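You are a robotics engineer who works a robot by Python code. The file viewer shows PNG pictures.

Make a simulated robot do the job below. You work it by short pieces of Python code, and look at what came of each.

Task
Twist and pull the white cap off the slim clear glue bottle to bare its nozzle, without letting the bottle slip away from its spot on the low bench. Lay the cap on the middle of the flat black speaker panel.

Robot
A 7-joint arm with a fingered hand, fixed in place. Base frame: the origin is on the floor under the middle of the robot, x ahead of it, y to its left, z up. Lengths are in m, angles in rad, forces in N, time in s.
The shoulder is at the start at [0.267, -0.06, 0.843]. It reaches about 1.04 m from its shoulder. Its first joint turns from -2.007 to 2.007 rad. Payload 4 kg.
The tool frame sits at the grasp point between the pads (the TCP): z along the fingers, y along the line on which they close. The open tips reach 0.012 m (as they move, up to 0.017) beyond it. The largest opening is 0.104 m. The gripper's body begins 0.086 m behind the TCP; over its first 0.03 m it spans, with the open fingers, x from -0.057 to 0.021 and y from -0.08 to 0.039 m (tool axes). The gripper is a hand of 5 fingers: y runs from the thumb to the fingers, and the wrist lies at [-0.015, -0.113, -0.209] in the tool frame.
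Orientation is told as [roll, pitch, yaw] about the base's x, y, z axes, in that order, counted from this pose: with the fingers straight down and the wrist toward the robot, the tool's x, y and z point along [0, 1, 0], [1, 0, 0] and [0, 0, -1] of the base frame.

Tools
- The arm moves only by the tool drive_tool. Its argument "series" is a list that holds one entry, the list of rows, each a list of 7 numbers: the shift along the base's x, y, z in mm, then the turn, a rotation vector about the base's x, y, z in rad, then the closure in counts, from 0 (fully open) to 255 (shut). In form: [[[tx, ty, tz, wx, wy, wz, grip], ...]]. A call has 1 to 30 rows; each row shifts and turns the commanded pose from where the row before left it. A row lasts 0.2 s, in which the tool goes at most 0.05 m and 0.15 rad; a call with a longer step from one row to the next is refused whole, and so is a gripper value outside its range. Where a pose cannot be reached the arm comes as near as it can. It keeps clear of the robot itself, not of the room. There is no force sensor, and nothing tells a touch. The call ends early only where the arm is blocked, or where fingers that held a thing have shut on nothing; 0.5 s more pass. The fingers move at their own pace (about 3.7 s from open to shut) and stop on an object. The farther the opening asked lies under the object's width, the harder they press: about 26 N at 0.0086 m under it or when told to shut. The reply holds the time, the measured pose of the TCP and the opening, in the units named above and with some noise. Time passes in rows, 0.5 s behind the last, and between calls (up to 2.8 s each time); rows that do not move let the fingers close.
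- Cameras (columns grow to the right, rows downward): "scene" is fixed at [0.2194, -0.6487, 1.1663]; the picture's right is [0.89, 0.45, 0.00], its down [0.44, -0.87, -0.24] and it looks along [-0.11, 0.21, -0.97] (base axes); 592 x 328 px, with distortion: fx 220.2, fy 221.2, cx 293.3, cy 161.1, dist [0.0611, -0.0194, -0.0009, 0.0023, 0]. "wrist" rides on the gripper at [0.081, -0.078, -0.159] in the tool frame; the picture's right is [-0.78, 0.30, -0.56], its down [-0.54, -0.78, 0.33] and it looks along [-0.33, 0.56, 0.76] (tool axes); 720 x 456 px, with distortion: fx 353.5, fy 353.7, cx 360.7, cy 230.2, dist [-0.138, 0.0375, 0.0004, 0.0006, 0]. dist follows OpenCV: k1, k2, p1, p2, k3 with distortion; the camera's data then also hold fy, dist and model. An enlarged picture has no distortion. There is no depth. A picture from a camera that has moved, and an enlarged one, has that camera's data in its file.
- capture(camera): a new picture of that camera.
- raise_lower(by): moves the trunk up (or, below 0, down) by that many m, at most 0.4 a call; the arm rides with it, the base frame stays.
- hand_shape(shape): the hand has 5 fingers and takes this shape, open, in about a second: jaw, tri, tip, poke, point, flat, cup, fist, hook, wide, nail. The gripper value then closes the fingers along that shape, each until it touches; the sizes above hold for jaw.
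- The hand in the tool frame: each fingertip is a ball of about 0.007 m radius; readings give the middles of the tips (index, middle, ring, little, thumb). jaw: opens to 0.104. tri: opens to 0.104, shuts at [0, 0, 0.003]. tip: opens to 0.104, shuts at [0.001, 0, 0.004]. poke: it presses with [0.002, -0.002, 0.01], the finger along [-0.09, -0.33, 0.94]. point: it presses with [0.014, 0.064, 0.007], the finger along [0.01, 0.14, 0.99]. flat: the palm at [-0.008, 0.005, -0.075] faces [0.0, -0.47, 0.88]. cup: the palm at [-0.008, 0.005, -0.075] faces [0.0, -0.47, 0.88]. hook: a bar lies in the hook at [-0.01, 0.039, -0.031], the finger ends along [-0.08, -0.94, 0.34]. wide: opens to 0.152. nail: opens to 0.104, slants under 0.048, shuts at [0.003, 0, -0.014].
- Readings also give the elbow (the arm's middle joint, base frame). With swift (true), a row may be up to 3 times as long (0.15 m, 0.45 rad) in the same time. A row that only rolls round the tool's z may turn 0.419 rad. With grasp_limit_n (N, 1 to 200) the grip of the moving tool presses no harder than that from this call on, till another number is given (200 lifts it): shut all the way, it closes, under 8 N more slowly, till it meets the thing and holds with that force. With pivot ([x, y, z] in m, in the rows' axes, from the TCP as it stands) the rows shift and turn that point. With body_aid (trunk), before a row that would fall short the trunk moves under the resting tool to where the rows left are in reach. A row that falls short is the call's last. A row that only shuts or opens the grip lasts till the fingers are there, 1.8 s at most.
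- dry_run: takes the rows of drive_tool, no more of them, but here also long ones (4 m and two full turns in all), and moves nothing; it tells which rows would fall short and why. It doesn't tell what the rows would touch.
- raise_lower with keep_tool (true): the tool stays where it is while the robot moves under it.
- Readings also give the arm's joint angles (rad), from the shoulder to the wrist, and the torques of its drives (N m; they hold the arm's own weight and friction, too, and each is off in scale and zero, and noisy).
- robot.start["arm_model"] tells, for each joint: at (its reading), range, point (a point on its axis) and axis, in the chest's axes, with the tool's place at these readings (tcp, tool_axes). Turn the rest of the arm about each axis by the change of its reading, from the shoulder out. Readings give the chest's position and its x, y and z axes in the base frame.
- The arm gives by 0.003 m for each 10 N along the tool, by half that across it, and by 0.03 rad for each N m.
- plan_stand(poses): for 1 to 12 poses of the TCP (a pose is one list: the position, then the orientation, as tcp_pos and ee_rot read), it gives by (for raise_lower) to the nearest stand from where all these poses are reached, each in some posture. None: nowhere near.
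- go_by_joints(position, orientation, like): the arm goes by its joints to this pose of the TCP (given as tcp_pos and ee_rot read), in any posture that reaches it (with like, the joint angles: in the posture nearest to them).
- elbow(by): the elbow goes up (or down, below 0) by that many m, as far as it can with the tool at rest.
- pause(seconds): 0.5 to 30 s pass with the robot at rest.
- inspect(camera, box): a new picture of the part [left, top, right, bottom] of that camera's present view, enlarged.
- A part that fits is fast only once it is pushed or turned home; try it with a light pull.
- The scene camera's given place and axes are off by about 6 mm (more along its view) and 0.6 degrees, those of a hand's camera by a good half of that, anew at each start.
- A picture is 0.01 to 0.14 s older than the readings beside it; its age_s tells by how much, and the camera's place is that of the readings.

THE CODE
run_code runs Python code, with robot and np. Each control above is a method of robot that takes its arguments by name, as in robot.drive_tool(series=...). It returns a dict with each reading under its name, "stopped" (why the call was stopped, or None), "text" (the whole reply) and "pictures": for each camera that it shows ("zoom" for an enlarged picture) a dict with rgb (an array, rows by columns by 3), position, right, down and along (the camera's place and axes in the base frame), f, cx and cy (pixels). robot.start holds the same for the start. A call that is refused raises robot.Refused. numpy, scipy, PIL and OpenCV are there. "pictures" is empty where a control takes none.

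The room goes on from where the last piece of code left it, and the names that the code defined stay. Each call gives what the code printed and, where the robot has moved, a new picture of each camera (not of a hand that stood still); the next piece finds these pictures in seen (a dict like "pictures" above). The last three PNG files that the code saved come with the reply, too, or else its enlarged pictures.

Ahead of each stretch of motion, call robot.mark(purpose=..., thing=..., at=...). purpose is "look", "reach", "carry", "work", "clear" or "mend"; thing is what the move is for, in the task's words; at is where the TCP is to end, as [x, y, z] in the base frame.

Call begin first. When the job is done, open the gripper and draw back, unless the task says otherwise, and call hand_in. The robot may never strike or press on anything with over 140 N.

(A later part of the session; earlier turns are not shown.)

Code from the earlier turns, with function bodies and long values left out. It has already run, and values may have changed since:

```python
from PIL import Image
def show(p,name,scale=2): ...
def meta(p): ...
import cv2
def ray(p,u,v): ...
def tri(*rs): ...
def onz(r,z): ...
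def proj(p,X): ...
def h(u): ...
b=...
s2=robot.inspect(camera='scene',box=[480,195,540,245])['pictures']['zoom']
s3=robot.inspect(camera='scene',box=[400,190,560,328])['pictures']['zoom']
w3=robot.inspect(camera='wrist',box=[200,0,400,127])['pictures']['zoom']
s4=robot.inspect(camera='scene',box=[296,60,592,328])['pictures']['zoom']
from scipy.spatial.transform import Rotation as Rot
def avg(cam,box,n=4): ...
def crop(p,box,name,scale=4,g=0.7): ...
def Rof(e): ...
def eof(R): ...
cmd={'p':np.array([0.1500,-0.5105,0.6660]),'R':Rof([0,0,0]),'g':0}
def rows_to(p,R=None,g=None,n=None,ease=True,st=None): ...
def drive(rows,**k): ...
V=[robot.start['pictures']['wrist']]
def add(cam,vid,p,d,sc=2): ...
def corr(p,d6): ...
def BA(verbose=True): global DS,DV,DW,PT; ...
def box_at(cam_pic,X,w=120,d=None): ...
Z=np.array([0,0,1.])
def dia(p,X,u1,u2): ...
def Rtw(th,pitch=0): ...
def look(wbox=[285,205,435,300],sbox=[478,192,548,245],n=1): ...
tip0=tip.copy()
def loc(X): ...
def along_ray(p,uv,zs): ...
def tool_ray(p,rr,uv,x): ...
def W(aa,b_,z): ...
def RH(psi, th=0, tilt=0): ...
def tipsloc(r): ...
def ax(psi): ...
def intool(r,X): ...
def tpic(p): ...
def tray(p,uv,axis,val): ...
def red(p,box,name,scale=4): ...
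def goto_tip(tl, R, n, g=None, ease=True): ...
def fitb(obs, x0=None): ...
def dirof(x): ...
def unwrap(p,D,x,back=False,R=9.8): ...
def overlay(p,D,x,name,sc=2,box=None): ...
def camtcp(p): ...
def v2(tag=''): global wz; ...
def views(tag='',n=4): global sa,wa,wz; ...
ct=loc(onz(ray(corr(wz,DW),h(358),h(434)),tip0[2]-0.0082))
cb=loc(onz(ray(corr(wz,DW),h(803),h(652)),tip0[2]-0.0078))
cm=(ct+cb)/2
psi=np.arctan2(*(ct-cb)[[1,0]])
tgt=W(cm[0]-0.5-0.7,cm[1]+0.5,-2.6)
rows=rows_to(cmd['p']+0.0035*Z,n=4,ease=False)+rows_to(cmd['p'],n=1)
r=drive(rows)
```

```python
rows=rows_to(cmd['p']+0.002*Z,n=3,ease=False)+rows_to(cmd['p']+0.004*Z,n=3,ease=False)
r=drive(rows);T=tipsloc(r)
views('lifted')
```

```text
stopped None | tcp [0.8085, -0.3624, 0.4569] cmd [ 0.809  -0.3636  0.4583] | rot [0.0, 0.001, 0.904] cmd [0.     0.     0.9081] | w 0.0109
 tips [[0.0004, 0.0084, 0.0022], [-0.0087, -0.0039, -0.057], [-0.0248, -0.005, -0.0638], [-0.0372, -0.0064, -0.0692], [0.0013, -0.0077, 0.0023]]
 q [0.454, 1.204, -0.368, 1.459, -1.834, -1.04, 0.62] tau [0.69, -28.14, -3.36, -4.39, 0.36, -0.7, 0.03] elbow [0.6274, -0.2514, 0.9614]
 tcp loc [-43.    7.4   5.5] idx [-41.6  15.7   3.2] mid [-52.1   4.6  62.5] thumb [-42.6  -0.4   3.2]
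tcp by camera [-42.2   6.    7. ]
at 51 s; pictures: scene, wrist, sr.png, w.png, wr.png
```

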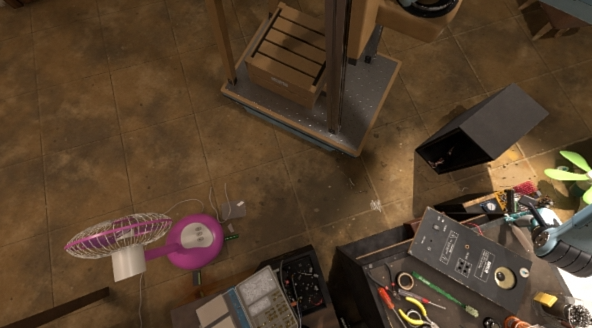

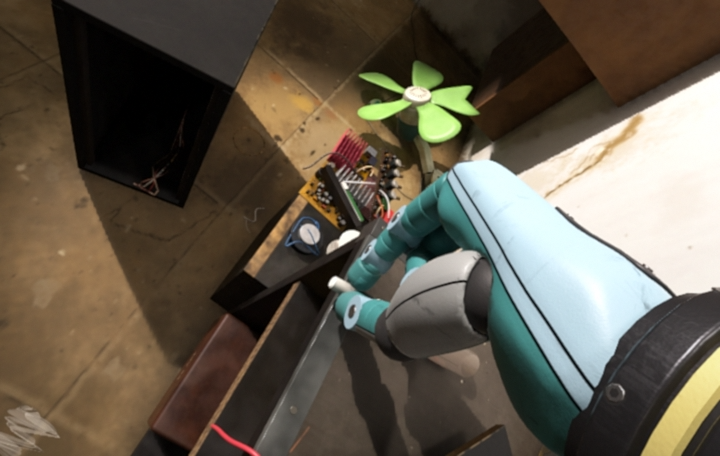

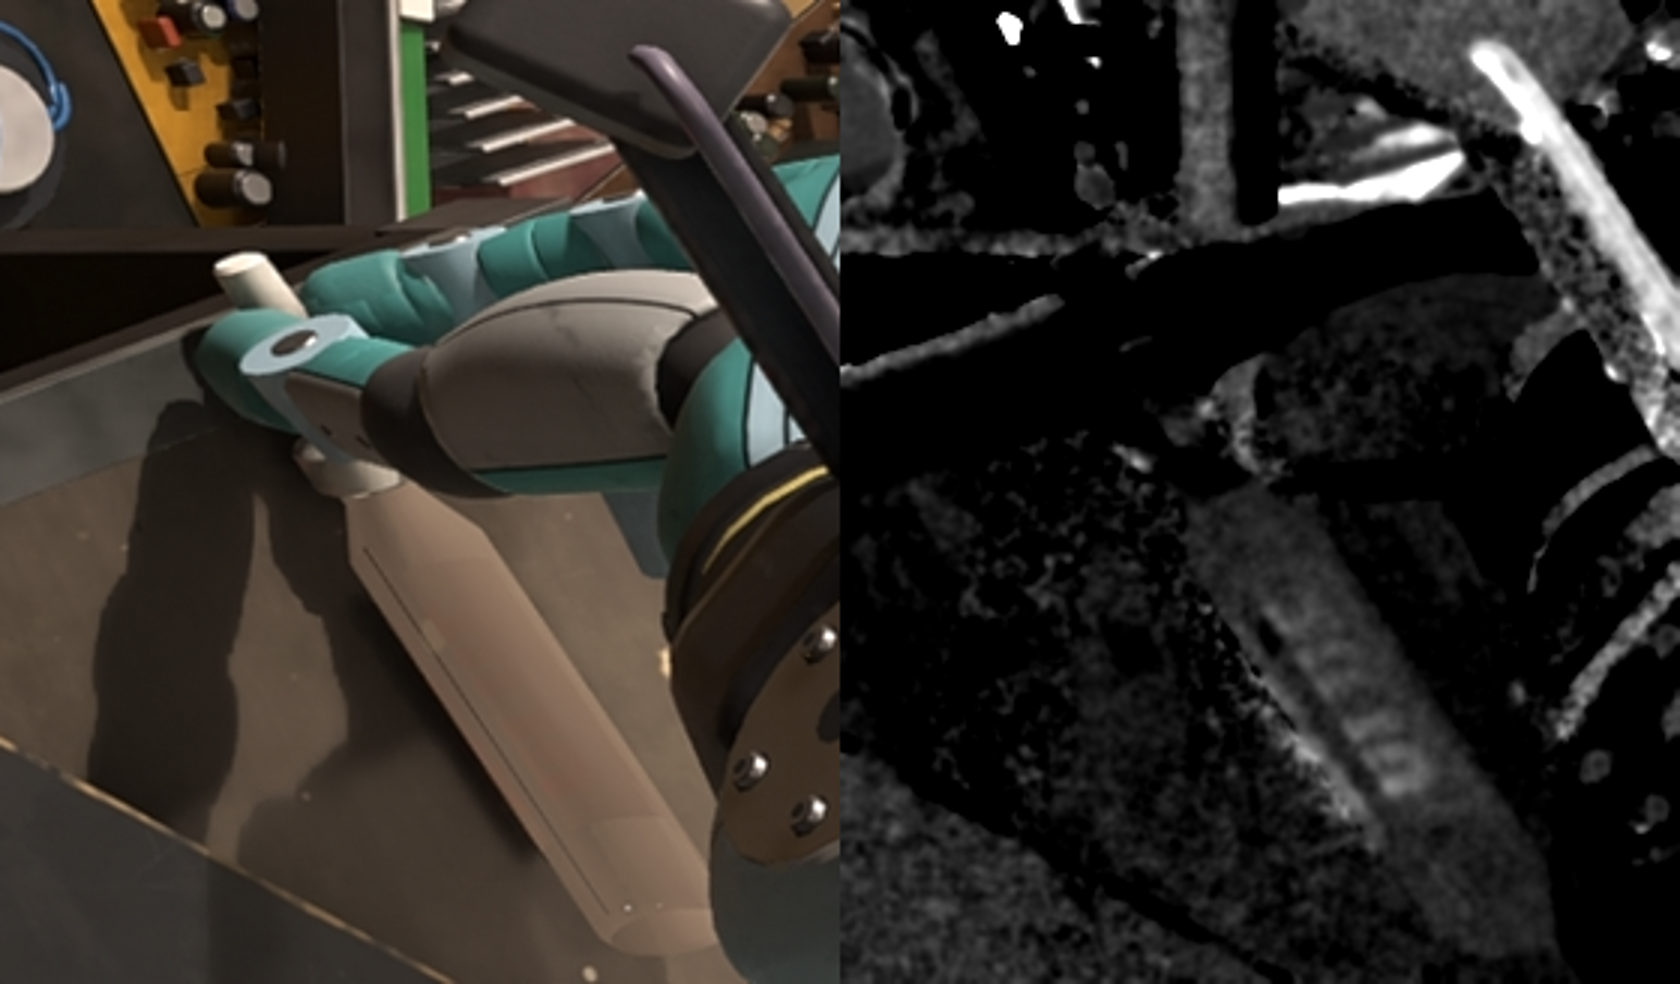

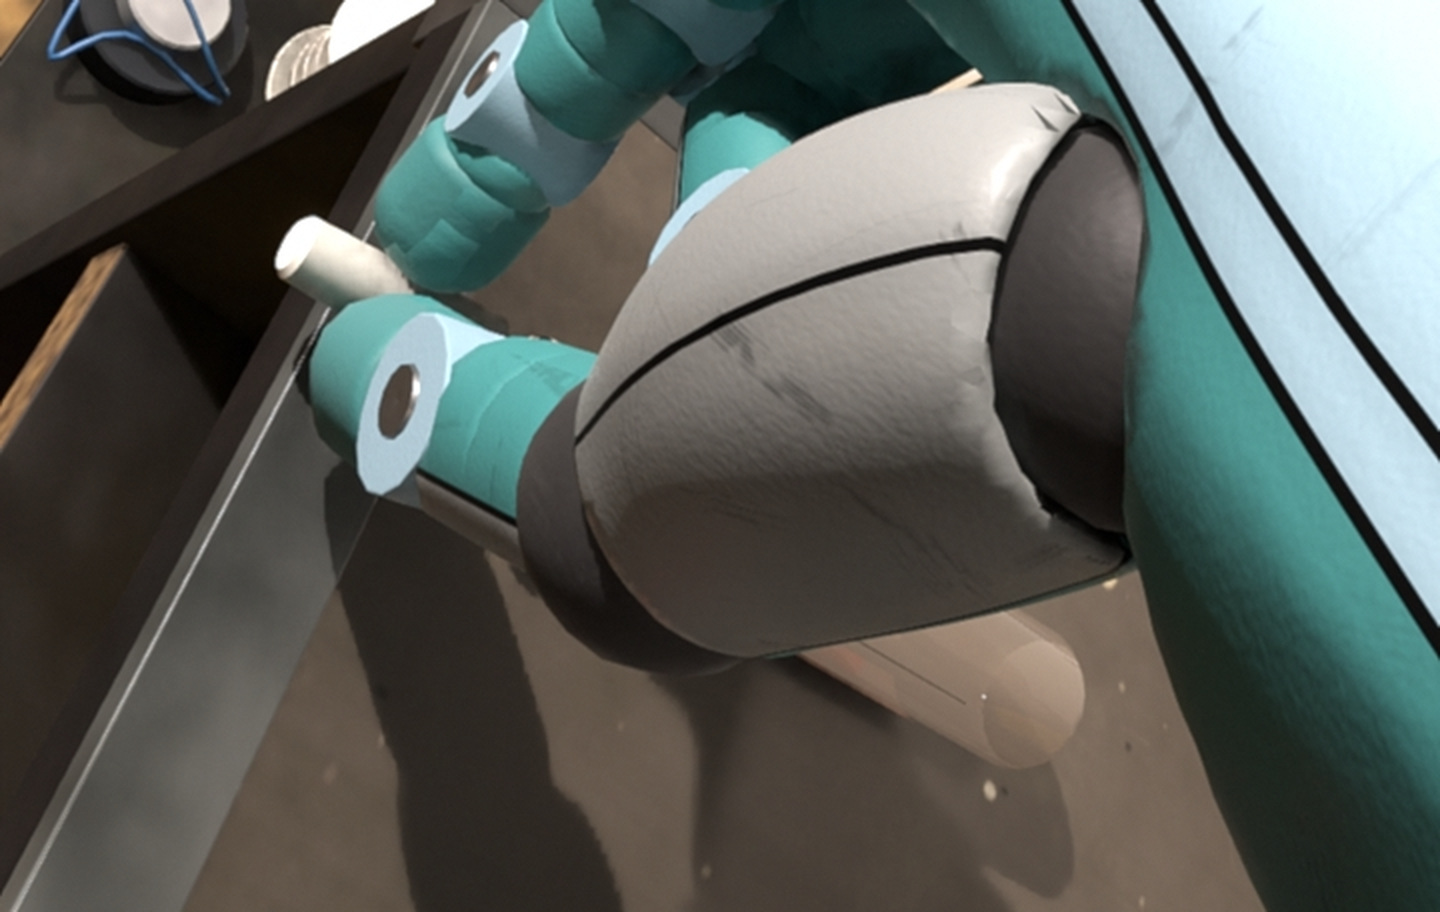

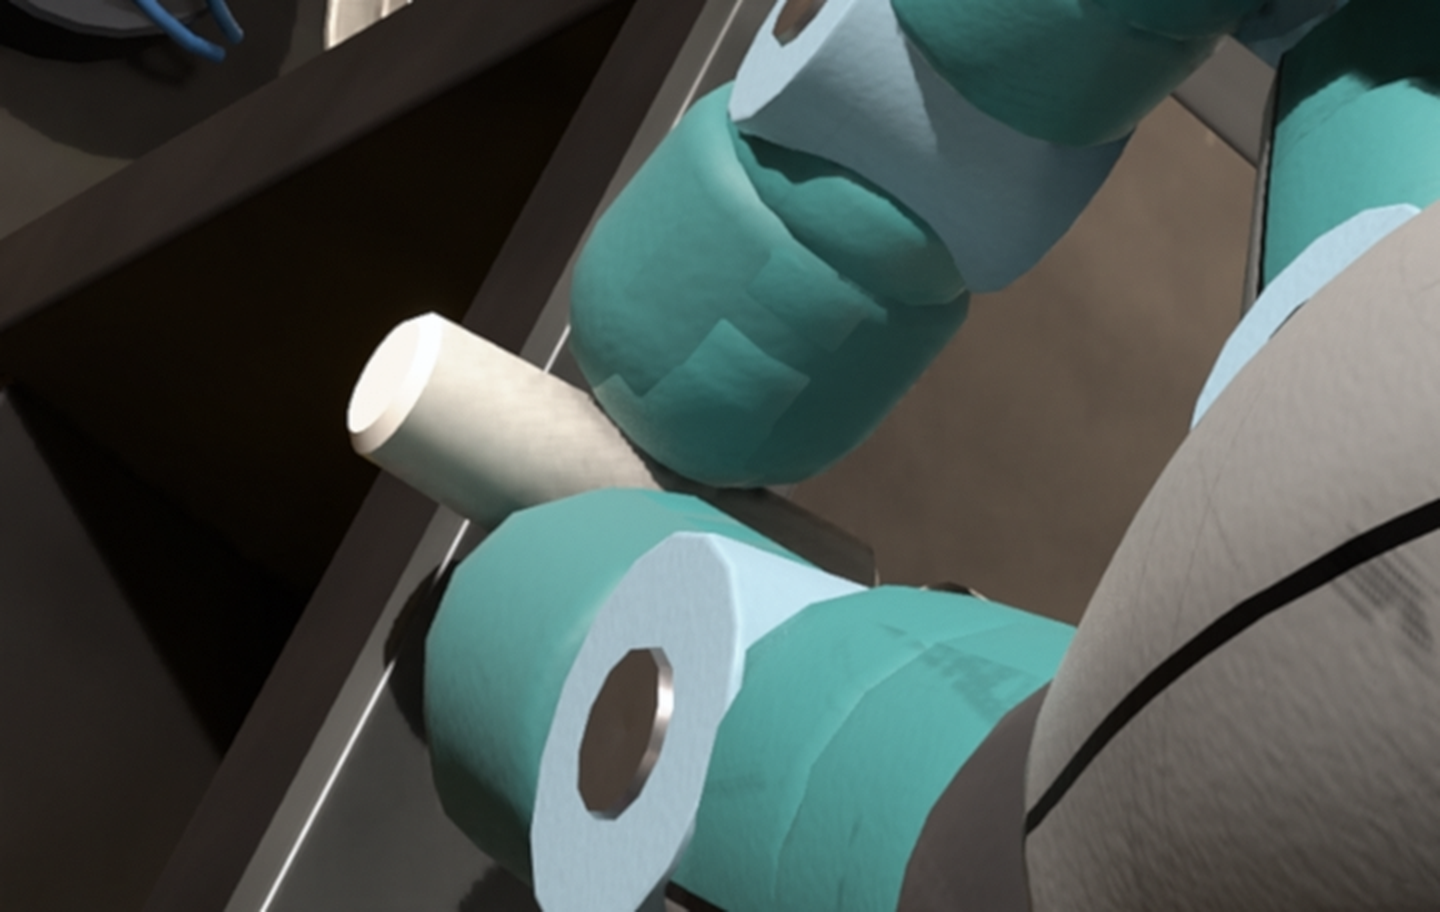

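```python
zp=np.mean([PT[k][2] for k in('ant','ph','ph2')]);print(zp)
C=np.array([onz(ray(corr(s3,DS),h(u),h(v)),zp) for u,v in [(385,82),(855,338),(780,581),(291,305)]])
print(C,[np.linalg.norm(C[i]-C[i-1]) for i in range(4)]);PC=C.mean(0);print(PC,loc(PC))
s25=avg('scene',[435,235,500,285],4);im=cv2.resize(((s25['rgb']/255)**0.7*255).astype(np.uint8),None,fx=2,fy=2,interpolation=cv2.INTER_CUBIC)
u=proj(corr(s25,DS),PC)[0]*2;cv2.circle(im,(int(u[0]),int(u[1])),6,(255,0,255),2);Image.fromarray(im).save('s.png')
im=cv2.resize(b['pictures']['zoom']['rgb'],None,fx=2,fy=2) if isinstance(b,dict) else cv2.resize(w3['rgb'],None,fx=2,fy=2)
for X in [PC,*C]:
    u=proj(corr(w3,DW),X)[0]*2;cv2.circle(im,(int(u[0]),int(u[1])),6,(255,0,255),2)
Image.fromarray(im).save('w.png')
```

```text
0.47357644502843915
[[ 0.5733 -0.4437  0.4736]
 [ 0.8721 -0.4604  0.4736]
 [ 0.8647 -0.6082  0.4736]
 [ 0.5659 -0.5945  0.4736]] [np.float64(0.15096530989311055), np.float64(0.2993067415164553), np.float64(0.14806357212625737), np.float64(0.29907618655220475)]
[ 0.719  -0.5267  0.4736] [ -95.848  -172.0581   22.1295]
at 51 s; pictures: s.png, w.png
```

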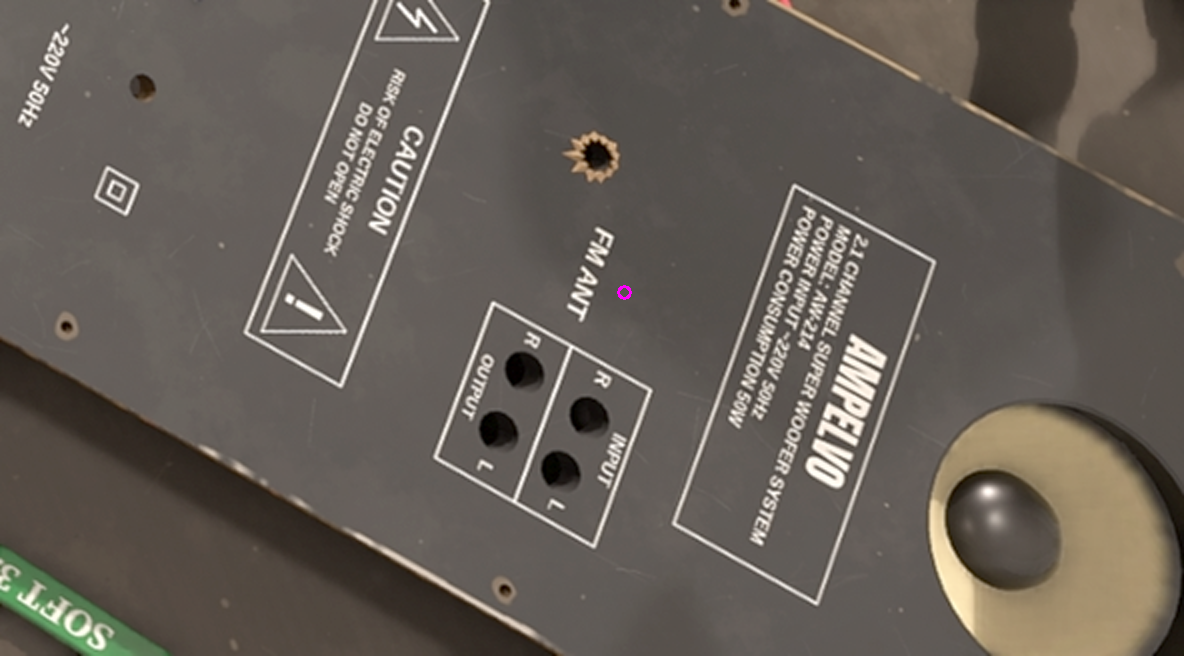

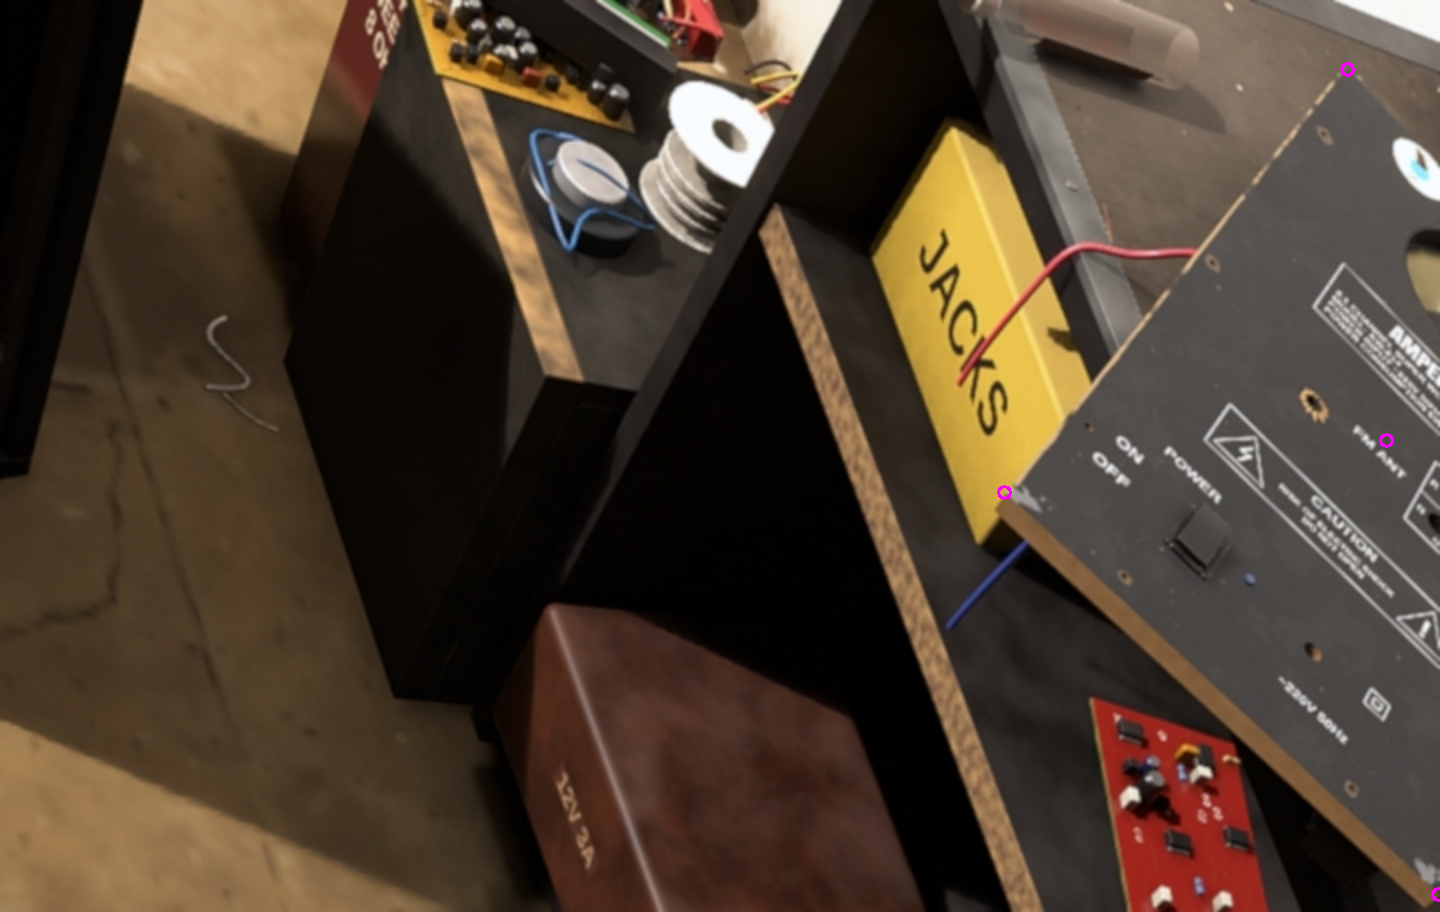

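```python
from scipy.interpolate import PchipInterpolator
def spline_rows(pts,R,n,g=None):
    P_=np.array([cmd['p']]+list(pts));L=np.r_[0,np.cumsum(np.linalg.norm(np.diff(P_,axis=0),axis=1))];f=PchipInterpolator(L/L[-1],P_)
    Ra=cmd['R'];rv=Rot.from_matrix(R@Ra.T).as_rotvec();rows=[]
    for t in np.linspace(0,1,n+1)[1:]:
        s=(1-np.cos(np.pi*t))/2
        rows+=rows_to(f(s),Rot.from_rotvec(rv*min(1,s/0.85)).as_matrix()@Ra,g,n=1)
    return rows
tipT=np.array([0.001,-0.0005,0.0075])
c=loc(cmd['p']+cmd['R']@tipT);e=c+14*ax(psi)
rows=goto_tip(e,RH(psi,0.28),5)
robot.mark(purpose='work',thing='white cap',at=[float(x) for x in cmd['p']])
r=drive(rows);T=tipsloc(r)
wq=avg('wrist',[300,250,420,326],1);show(wq,'w2.png')
if r['stopped'] is None and r['grip_width']>0.002:
    Rp=RH(0,0);pl=loc(PC-Rp@tipT)
    robot.mark(purpose='carry',thing='white cap',at=[float(x) for x in W(pl[0],pl[1],35)])
    rows=spline_rows([W(-33,-3,30),W(-58,-55,57),W(-88,-150,57),W(pl[0],pl[1],43),W(pl[0],pl[1],35.2)],Rp,18)
    r=drive(rows);T=tipsloc(r)
    wz=avg('wrist',[290,240,430,345],2);show(wz,'w.png')
    s26=avg('scene',[435,235,500,285],2);show(s26,'s.png');print(loc(camtcp(wz)))
```

```text
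stopped None | tcp [0.7998, -0.3522, 0.4585] cmd [ 0.7992 -0.3533  0.4579] | rot [0.002, 0.279, 0.909] cmd [0.     0.28   0.9081] | w 0.0109
 tips [[0.0004, 0.0084, 0.0022], [-0.0087, -0.0039, -0.057], [-0.0248, -0.005, -0.0638], [-0.0372, -0.0064, -0.0692], [0.0013, -0.0077, 0.0023]]
 q [0.267, 1.173, -0.487, 1.529, -1.918, -0.874, 0.764] tau [0.77, -27.55, -5.22, -3.86, 0.18, -0.21, 0.05] elbow [0.6527, -0.1853, 0.9757]
 tcp loc [-29.6   8.5   7.1] idx [-28.3  15.8   2.6] mid [-36.9  21.4  62.9] thumb [-29.3   0.3   7. ]
stopped stopped in row 7: the held thing left the tool; the commanded pose is now the measured one | tcp [0.7857, -0.3886, 0.5019] cmd [ 0.7201 -0.527   0.4866] | rot [-0.005, 0.188, 0.868] cmd [0.     0.     0.7854] | w 0.0001
 tips [[0.0026, 0.0064, 0.0037], [-0.0089, -0.004, -0.0518], [-0.0249, -0.0067, -0.058], [-0.036, -0.0075, -0.0647], [0.0005, -0.0057, 0.0034]]
 q [0.358, 1.108, -0.497, 1.539, -1.916, -0.976, 0.728] tau [1.16, -27.41, -4.1, -3.82, 0.47, -0.49, -0.04] elbow [0.633, -0.2186, 1.0026]
 tcp loc [-45.4 -27.3  50.5] idx [-42.3 -21.9  45.6] mid [-53.5 -20.8 102.1] thumb [-45.4 -33.5  48.2]
[-45.5033 -27.7437  50.4024]
at 55 s; pictures: scene, wrist, w2.png, w.png, s.png
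```

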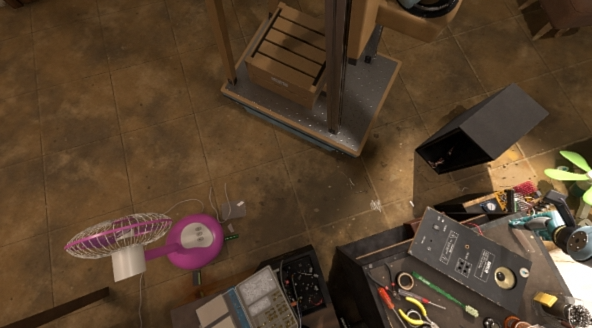

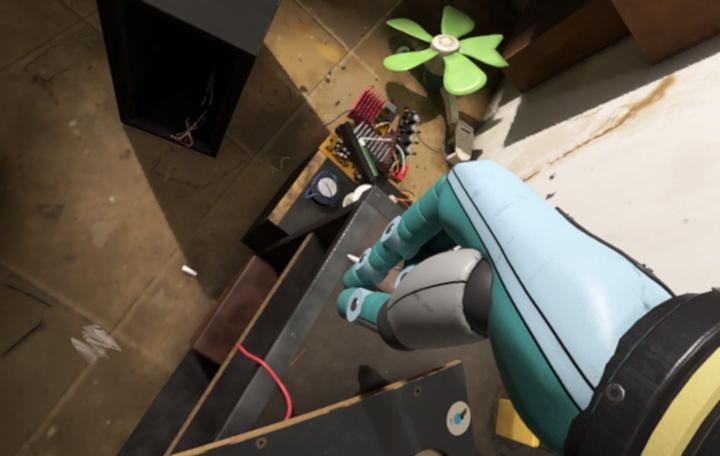

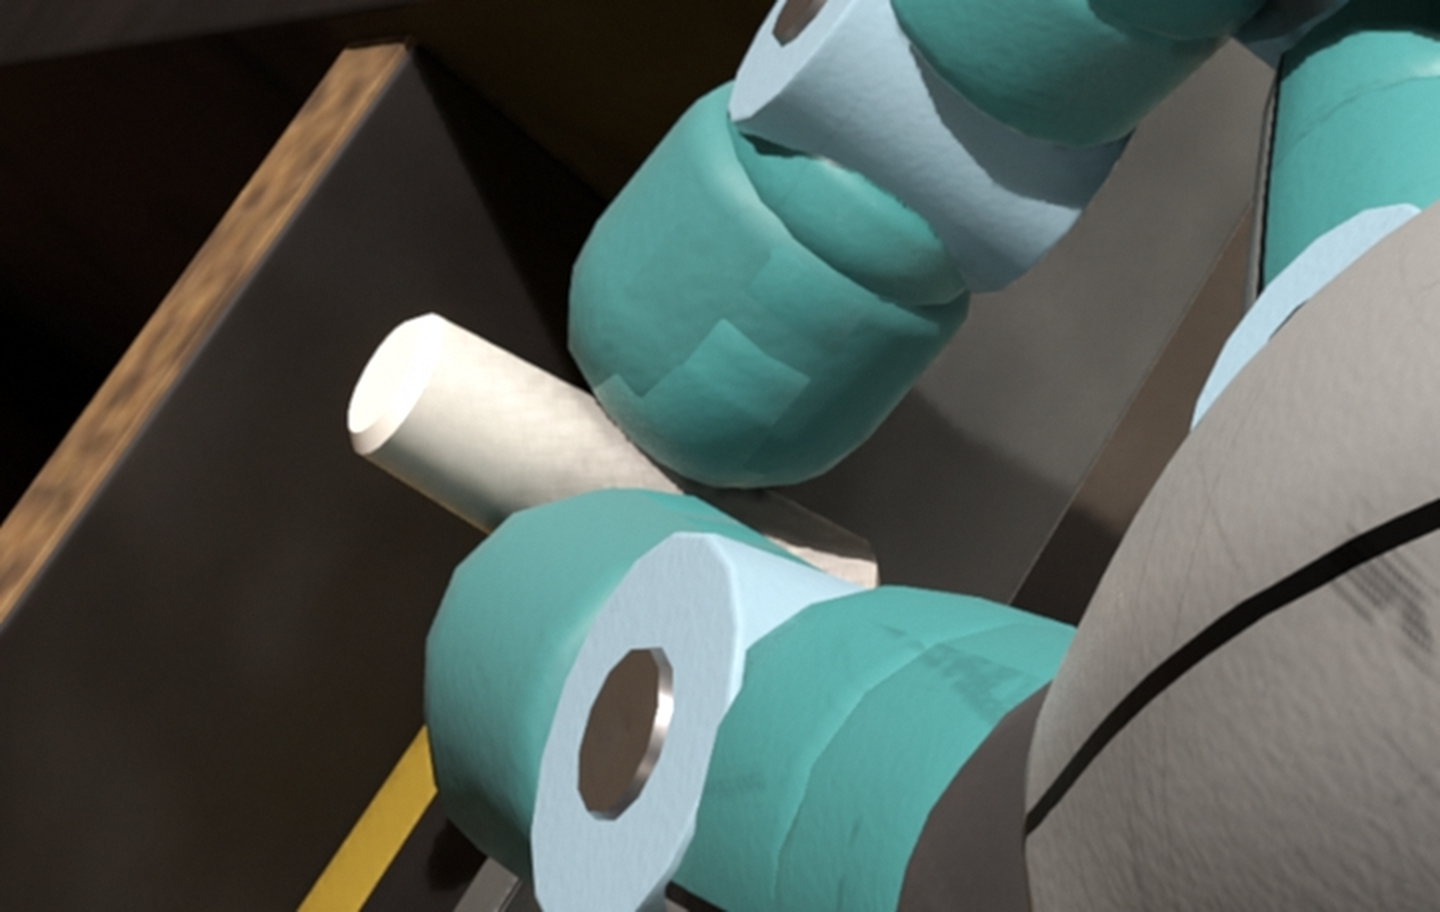

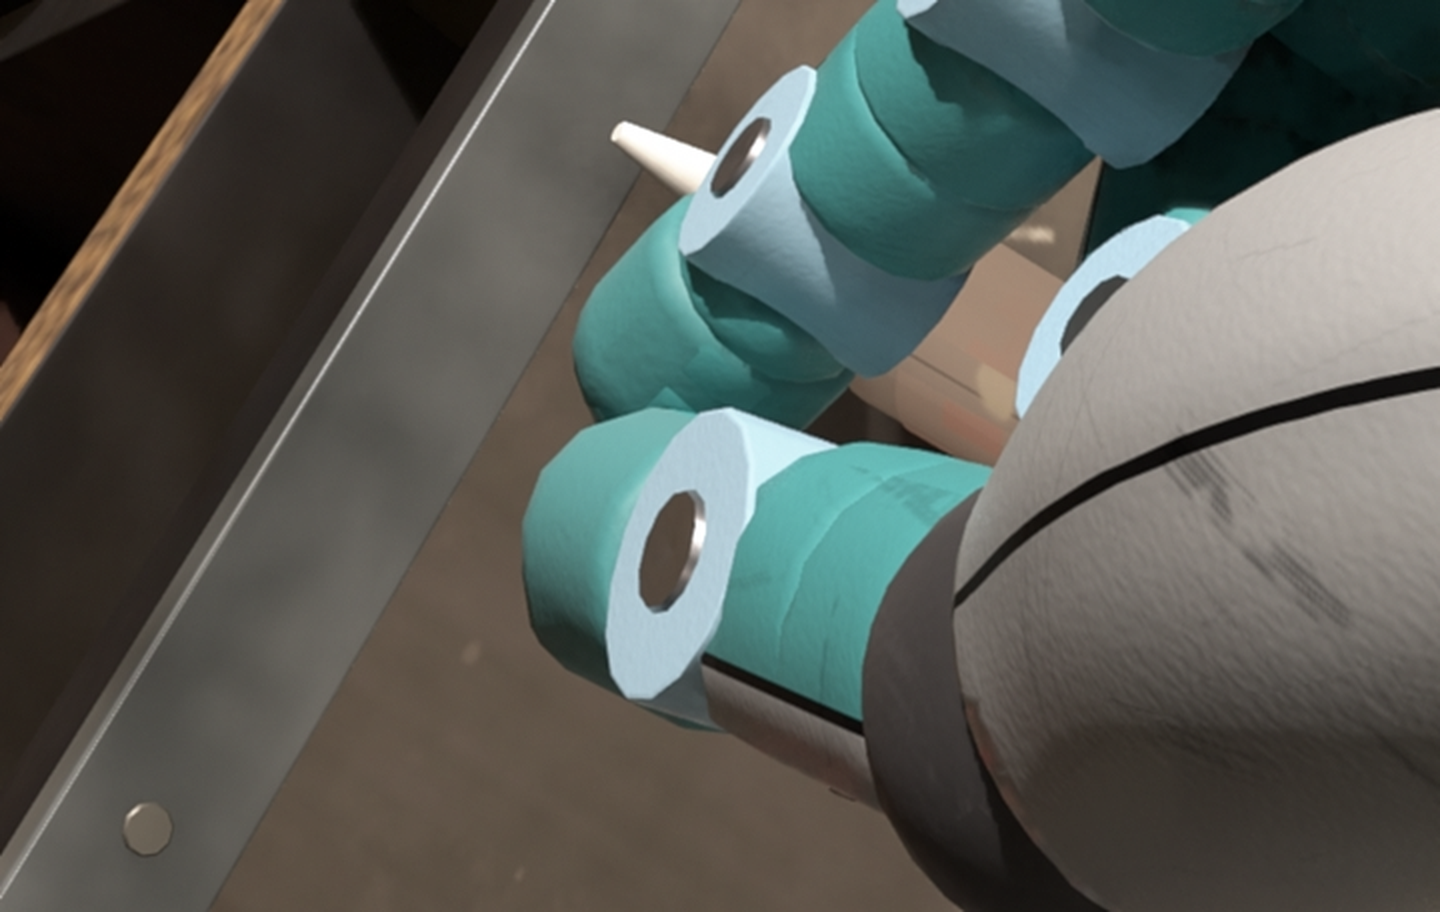

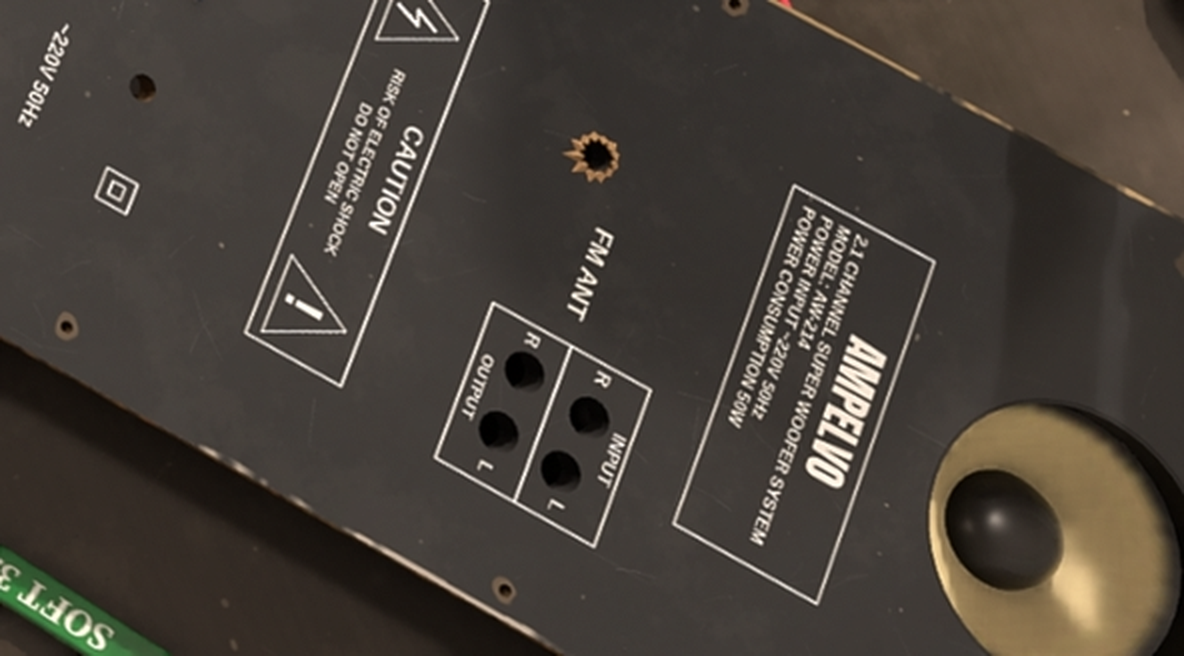

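```python
cmd['p']=np.array(r['tcp_pos']);cmd['R']=Rof(r['ee_rot']);cmd['g']=255
wf=avg('wrist',[130,232,250,308],3);show(wf,'w.png')
sf=avg('scene',[400,178,490,228],3);show(sf,'s.png')
sb=avg('scene',[490,200,545,254],3);show(sb,'s2.png')
```

```text
at 55 s; pictures: w.png, s.png, s2.png
```

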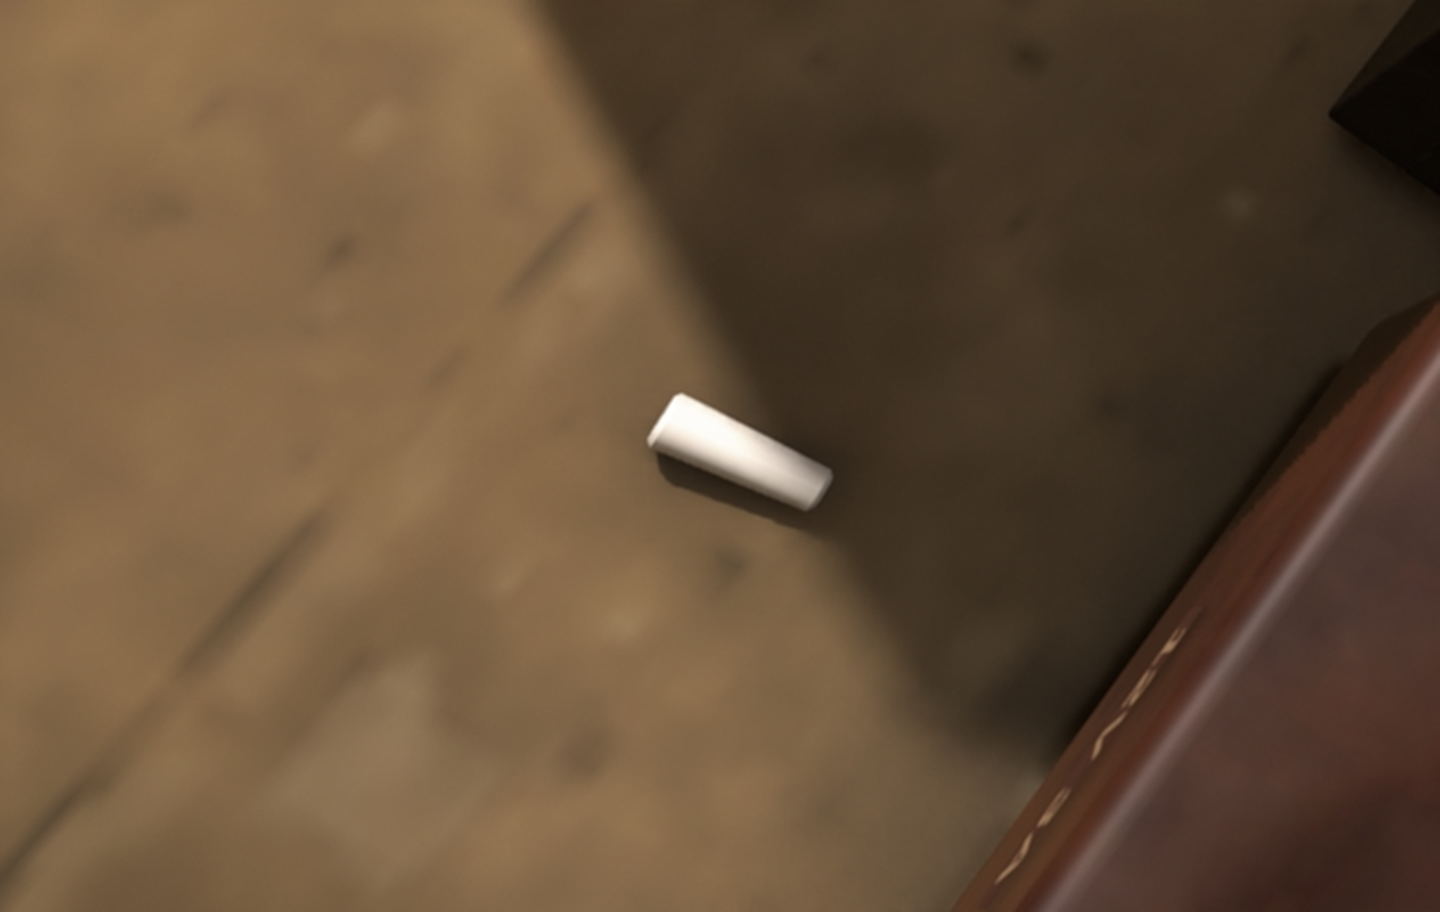

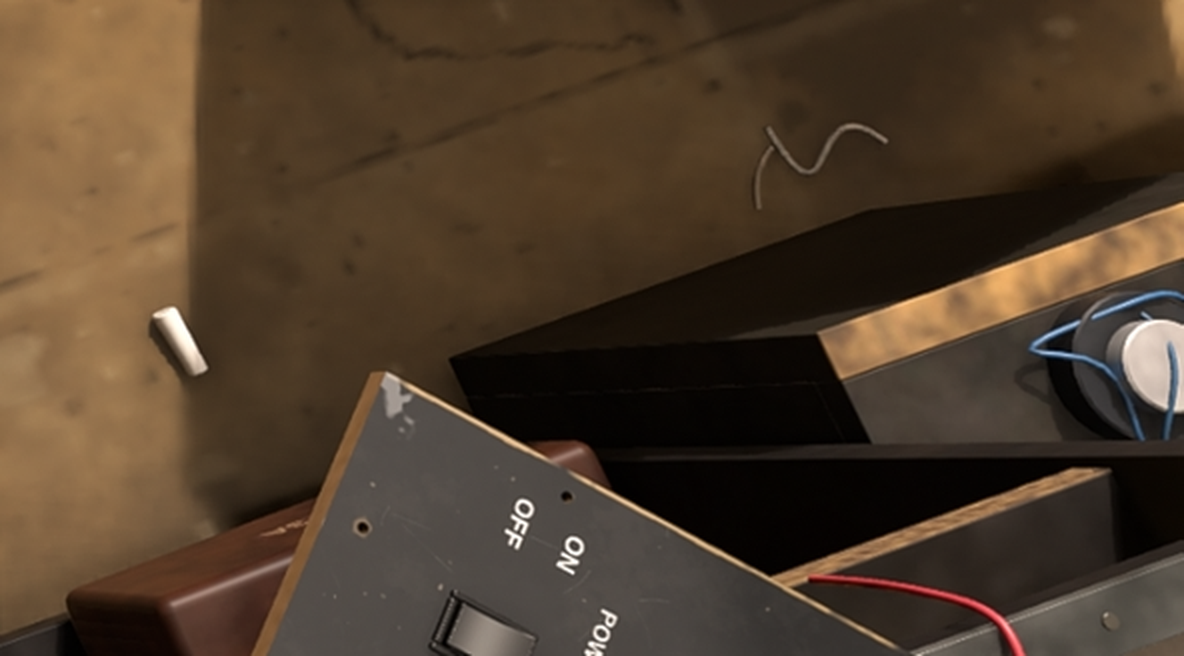

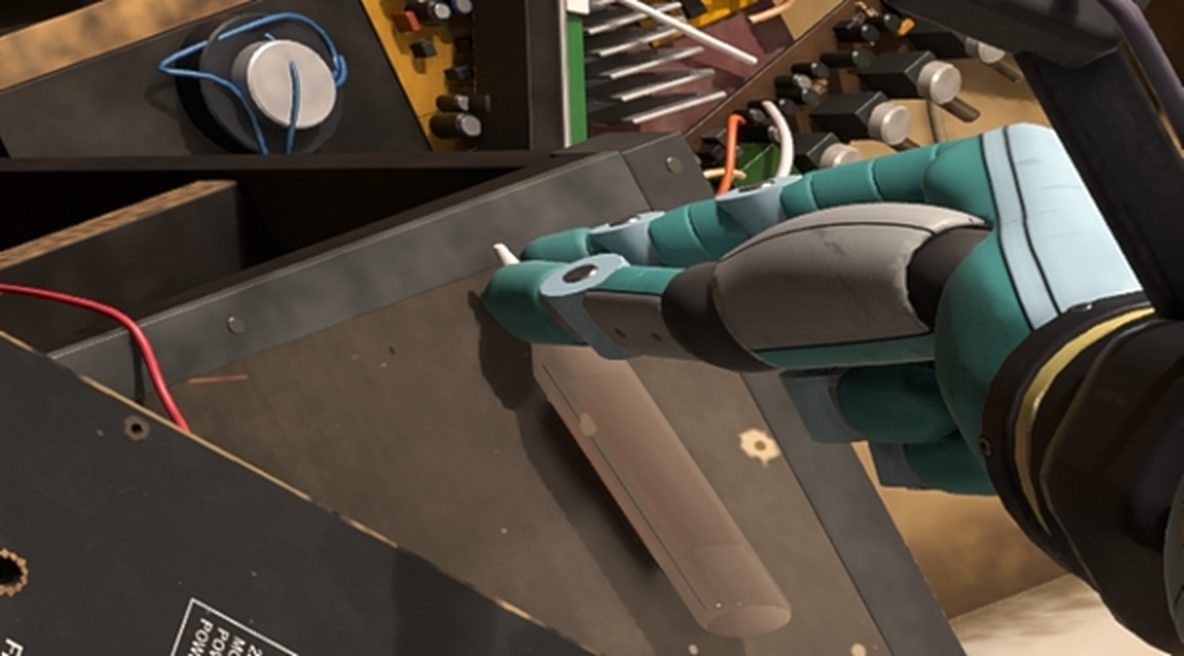

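```python
for n,uw,us in [('wide end',(664,418),(164,313)),('tip',(821,490),(198,371))]:
    rw=ray(corr(wf,DW),h(uw[0]),h(uw[1]));rs=ray(corr(sf,DS),h(us[0]),h(us[1]))
    print(n,tri(rw,rs),onz(rw,0.0045),onz(rs,0.0045),loc(onz(rw,0.0045)))
print('nozzle',loc(onz(ray(corr(sb,DS),h(500),h(246)),tip0[2]-0.0033)),loc(onz(ray(corr(wz,DW),h(619),h(131)),tip0[2]-0.0033)))
print('base',loc(onz(ray(corr(sb,DS),h(745),h(621)),tip0[2]-0.0033)),'orig',loc(onz(ray(corr(s2,DS),h(711),h(617)),tip0[2]-0.0033)),loc(onz(ray(corr(s2,DS),h(460),h(143)),tip0[2]-0.0033)))
S0=corr(robot.start['pictures']['scene'],DS);W0=corr(robot.start['pictures']['wrist'],DW);W1=corr(V[1],DW)
for n,uv in [('bench front bottom L',(553,461)),('bench front bottom mid',(718,403)),('side box bottom',(791,359)),('cab bottom1',(748,221)),('cab bottom2',(803,282)),('base corner',(606,240)),('base corner2',(712,5))]:
    X=onz(ray(corr(s4,DS),h(uv[0]),h(uv[1])),0.0 if 'base' not in n else 0.05);print(n,X,loc(X))
print('cab top corner a',tri(ray(corr(s4,DS),h(851),h(166)),ray(W1,122,101)))
print('cab top corner b',tri(ray(corr(s4,DS),h(931),h(247)),ray(W1,256,137)))
X,e=tri(ray(corr(sf,DS),h(580),h(444)),ray(corr(w3,DW),h(548),h(607)));print('brown box top corner',X,loc(X),e)
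X,e=tri(ray(corr(sf,DS),h(1112),h(470)),ray(corr(w3,DW),h(779),h(204)));print('shelf corner',X,loc(X),e)
X,e=tri(ray(corr(sf,DS),h(818),h(334)),ray(corr(w3,DW),h(546),h(377)));print('side box top corner',X,loc(X),e)
print([loc(c) for c in C])
```

```text
wide end (array([ 0.7273, -0.322 ,  0.0001]), [0.0007870667202781327, 0.0007870667202780744]) [ 0.7274 -0.323   0.0045] [ 0.7251 -0.3225  0.0045] [  42.195   -22.0603 -446.9469]
tip (array([ 0.7476, -0.3369, -0.0014]), [0.0010666810320577385, 0.0010666810320579929]) [ 0.7477 -0.3381  0.0045] [ 0.7444 -0.3376  0.0045] [  17.2014  -18.4585 -446.9469]
nozzle [-46.8324   6.3093  -3.3   ] [-47.95     6.3695  -3.3   ]
base [-143.3523   17.0486   -3.3   ] orig [-111.6323    0.4319   -3.3   ] [-0.0267  0.196  -3.3   ]
bench front bottom L [ 0.4771 -0.6925  0.    ] [ -42.0941 -460.3427 -451.4469]
bench front bottom mid [ 0.7315 -0.4391  0.    ] [ -42.7918 -101.2484 -451.4469]
side box bottom [ 0.836  -0.2876  0.    ] [  -9.5362   79.6821 -451.4469]
cab bottom1 [ 0.6554 -0.0447  0.    ] [ 289.9205  123.7489 -451.4469]
cab bottom2 [ 0.8067 -0.1208  0.    ] [ 129.1171  176.9129 -451.4469]
base corner [ 0.386  -0.2436  0.05  ] [ 339.7971 -207.3894 -401.4469]
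base corner2 [0.385  0.3883 0.05  ] [ 787.3494  238.7956 -401.4469]
cab top corner a (array([ 0.6499, -0.0536,  0.3301]), [0.0009086425537027745, 0.0009086425537026243])
cab top corner b (array([ 0.8101, -0.1216,  0.3196]), [0.001358331700259418, 0.0013583317002593587])
brown box top corner [ 0.8257 -0.3284  0.1097] [ -31.1243   43.5952 -341.7531] [0.0007668971598542104, 0.0007668971598542412]
shelf corner [ 0.8449 -0.3305  0.3142] [ -46.1692   55.7392 -137.2188] [0.00021561138971437654, 0.00021561138971458153]
side box top corner [ 0.8332 -0.2876  0.1975] [  -7.5139   77.7296 -253.9218] [0.0001191508974400023, 0.00011915089744008409]
[array([  65.8846, -216.3993,   22.1295]), array([-157.2267,  -16.8853,   22.1295]), array([-256.5229, -126.7175,   22.1295]), array([ -35.5271, -328.2304,   22.1295])]
at 55 s; pictures: none, as the robot has not moved
```

```python
psb=np.radians(-6.4)
robot.mark(purpose='mend',thing='glue bottle',at=[float(x) for x in W(-96,12,1.3)])
rows=spline_rows([W(-82,3,44),W(-95,12,22),W(-96,12,1.3)],RH(psb,0),11)
for q in rows:q[6]=165
cmd['g']=165
r=drive(rows,grasp_limit_n=10);T=tipsloc(r)
views('at bottle',2)
```

```text
stopped None | tcp [0.85, -0.3958, 0.4525] cmd [ 0.8493 -0.3966  0.4527] | rot [-0.001, -0.001, 0.9] cmd [0.     0.     0.8971] | w 0.0368
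 tips [[-0.0001, 0.0252, 0.0036], [-0.0078, -0.004, -0.0474], [-0.0254, -0.007, -0.0549], [-0.0357, -0.0082, -0.0612], [0.0008, -0.0259, 0.003]]
 q [0.468, 1.304, -0.408, 1.22, -1.862, -1.114, 0.763] tau [1.61, -28.62, -2.92, -5.17, 0.5, -0.56, -0.13] elbow [0.6343, -0.2637, 0.9208]
 tcp loc [-95.9  13.1   1.1] idx [-93.2  38.2  -2.5] mid [-104.1   10.    48.5] thumb [-98.1 -12.7  -2. ]
tcp by camera [-94.7  11.5   1.2]
at 57 s; pictures: scene, wrist, sr.png, w.png, wr.png
```

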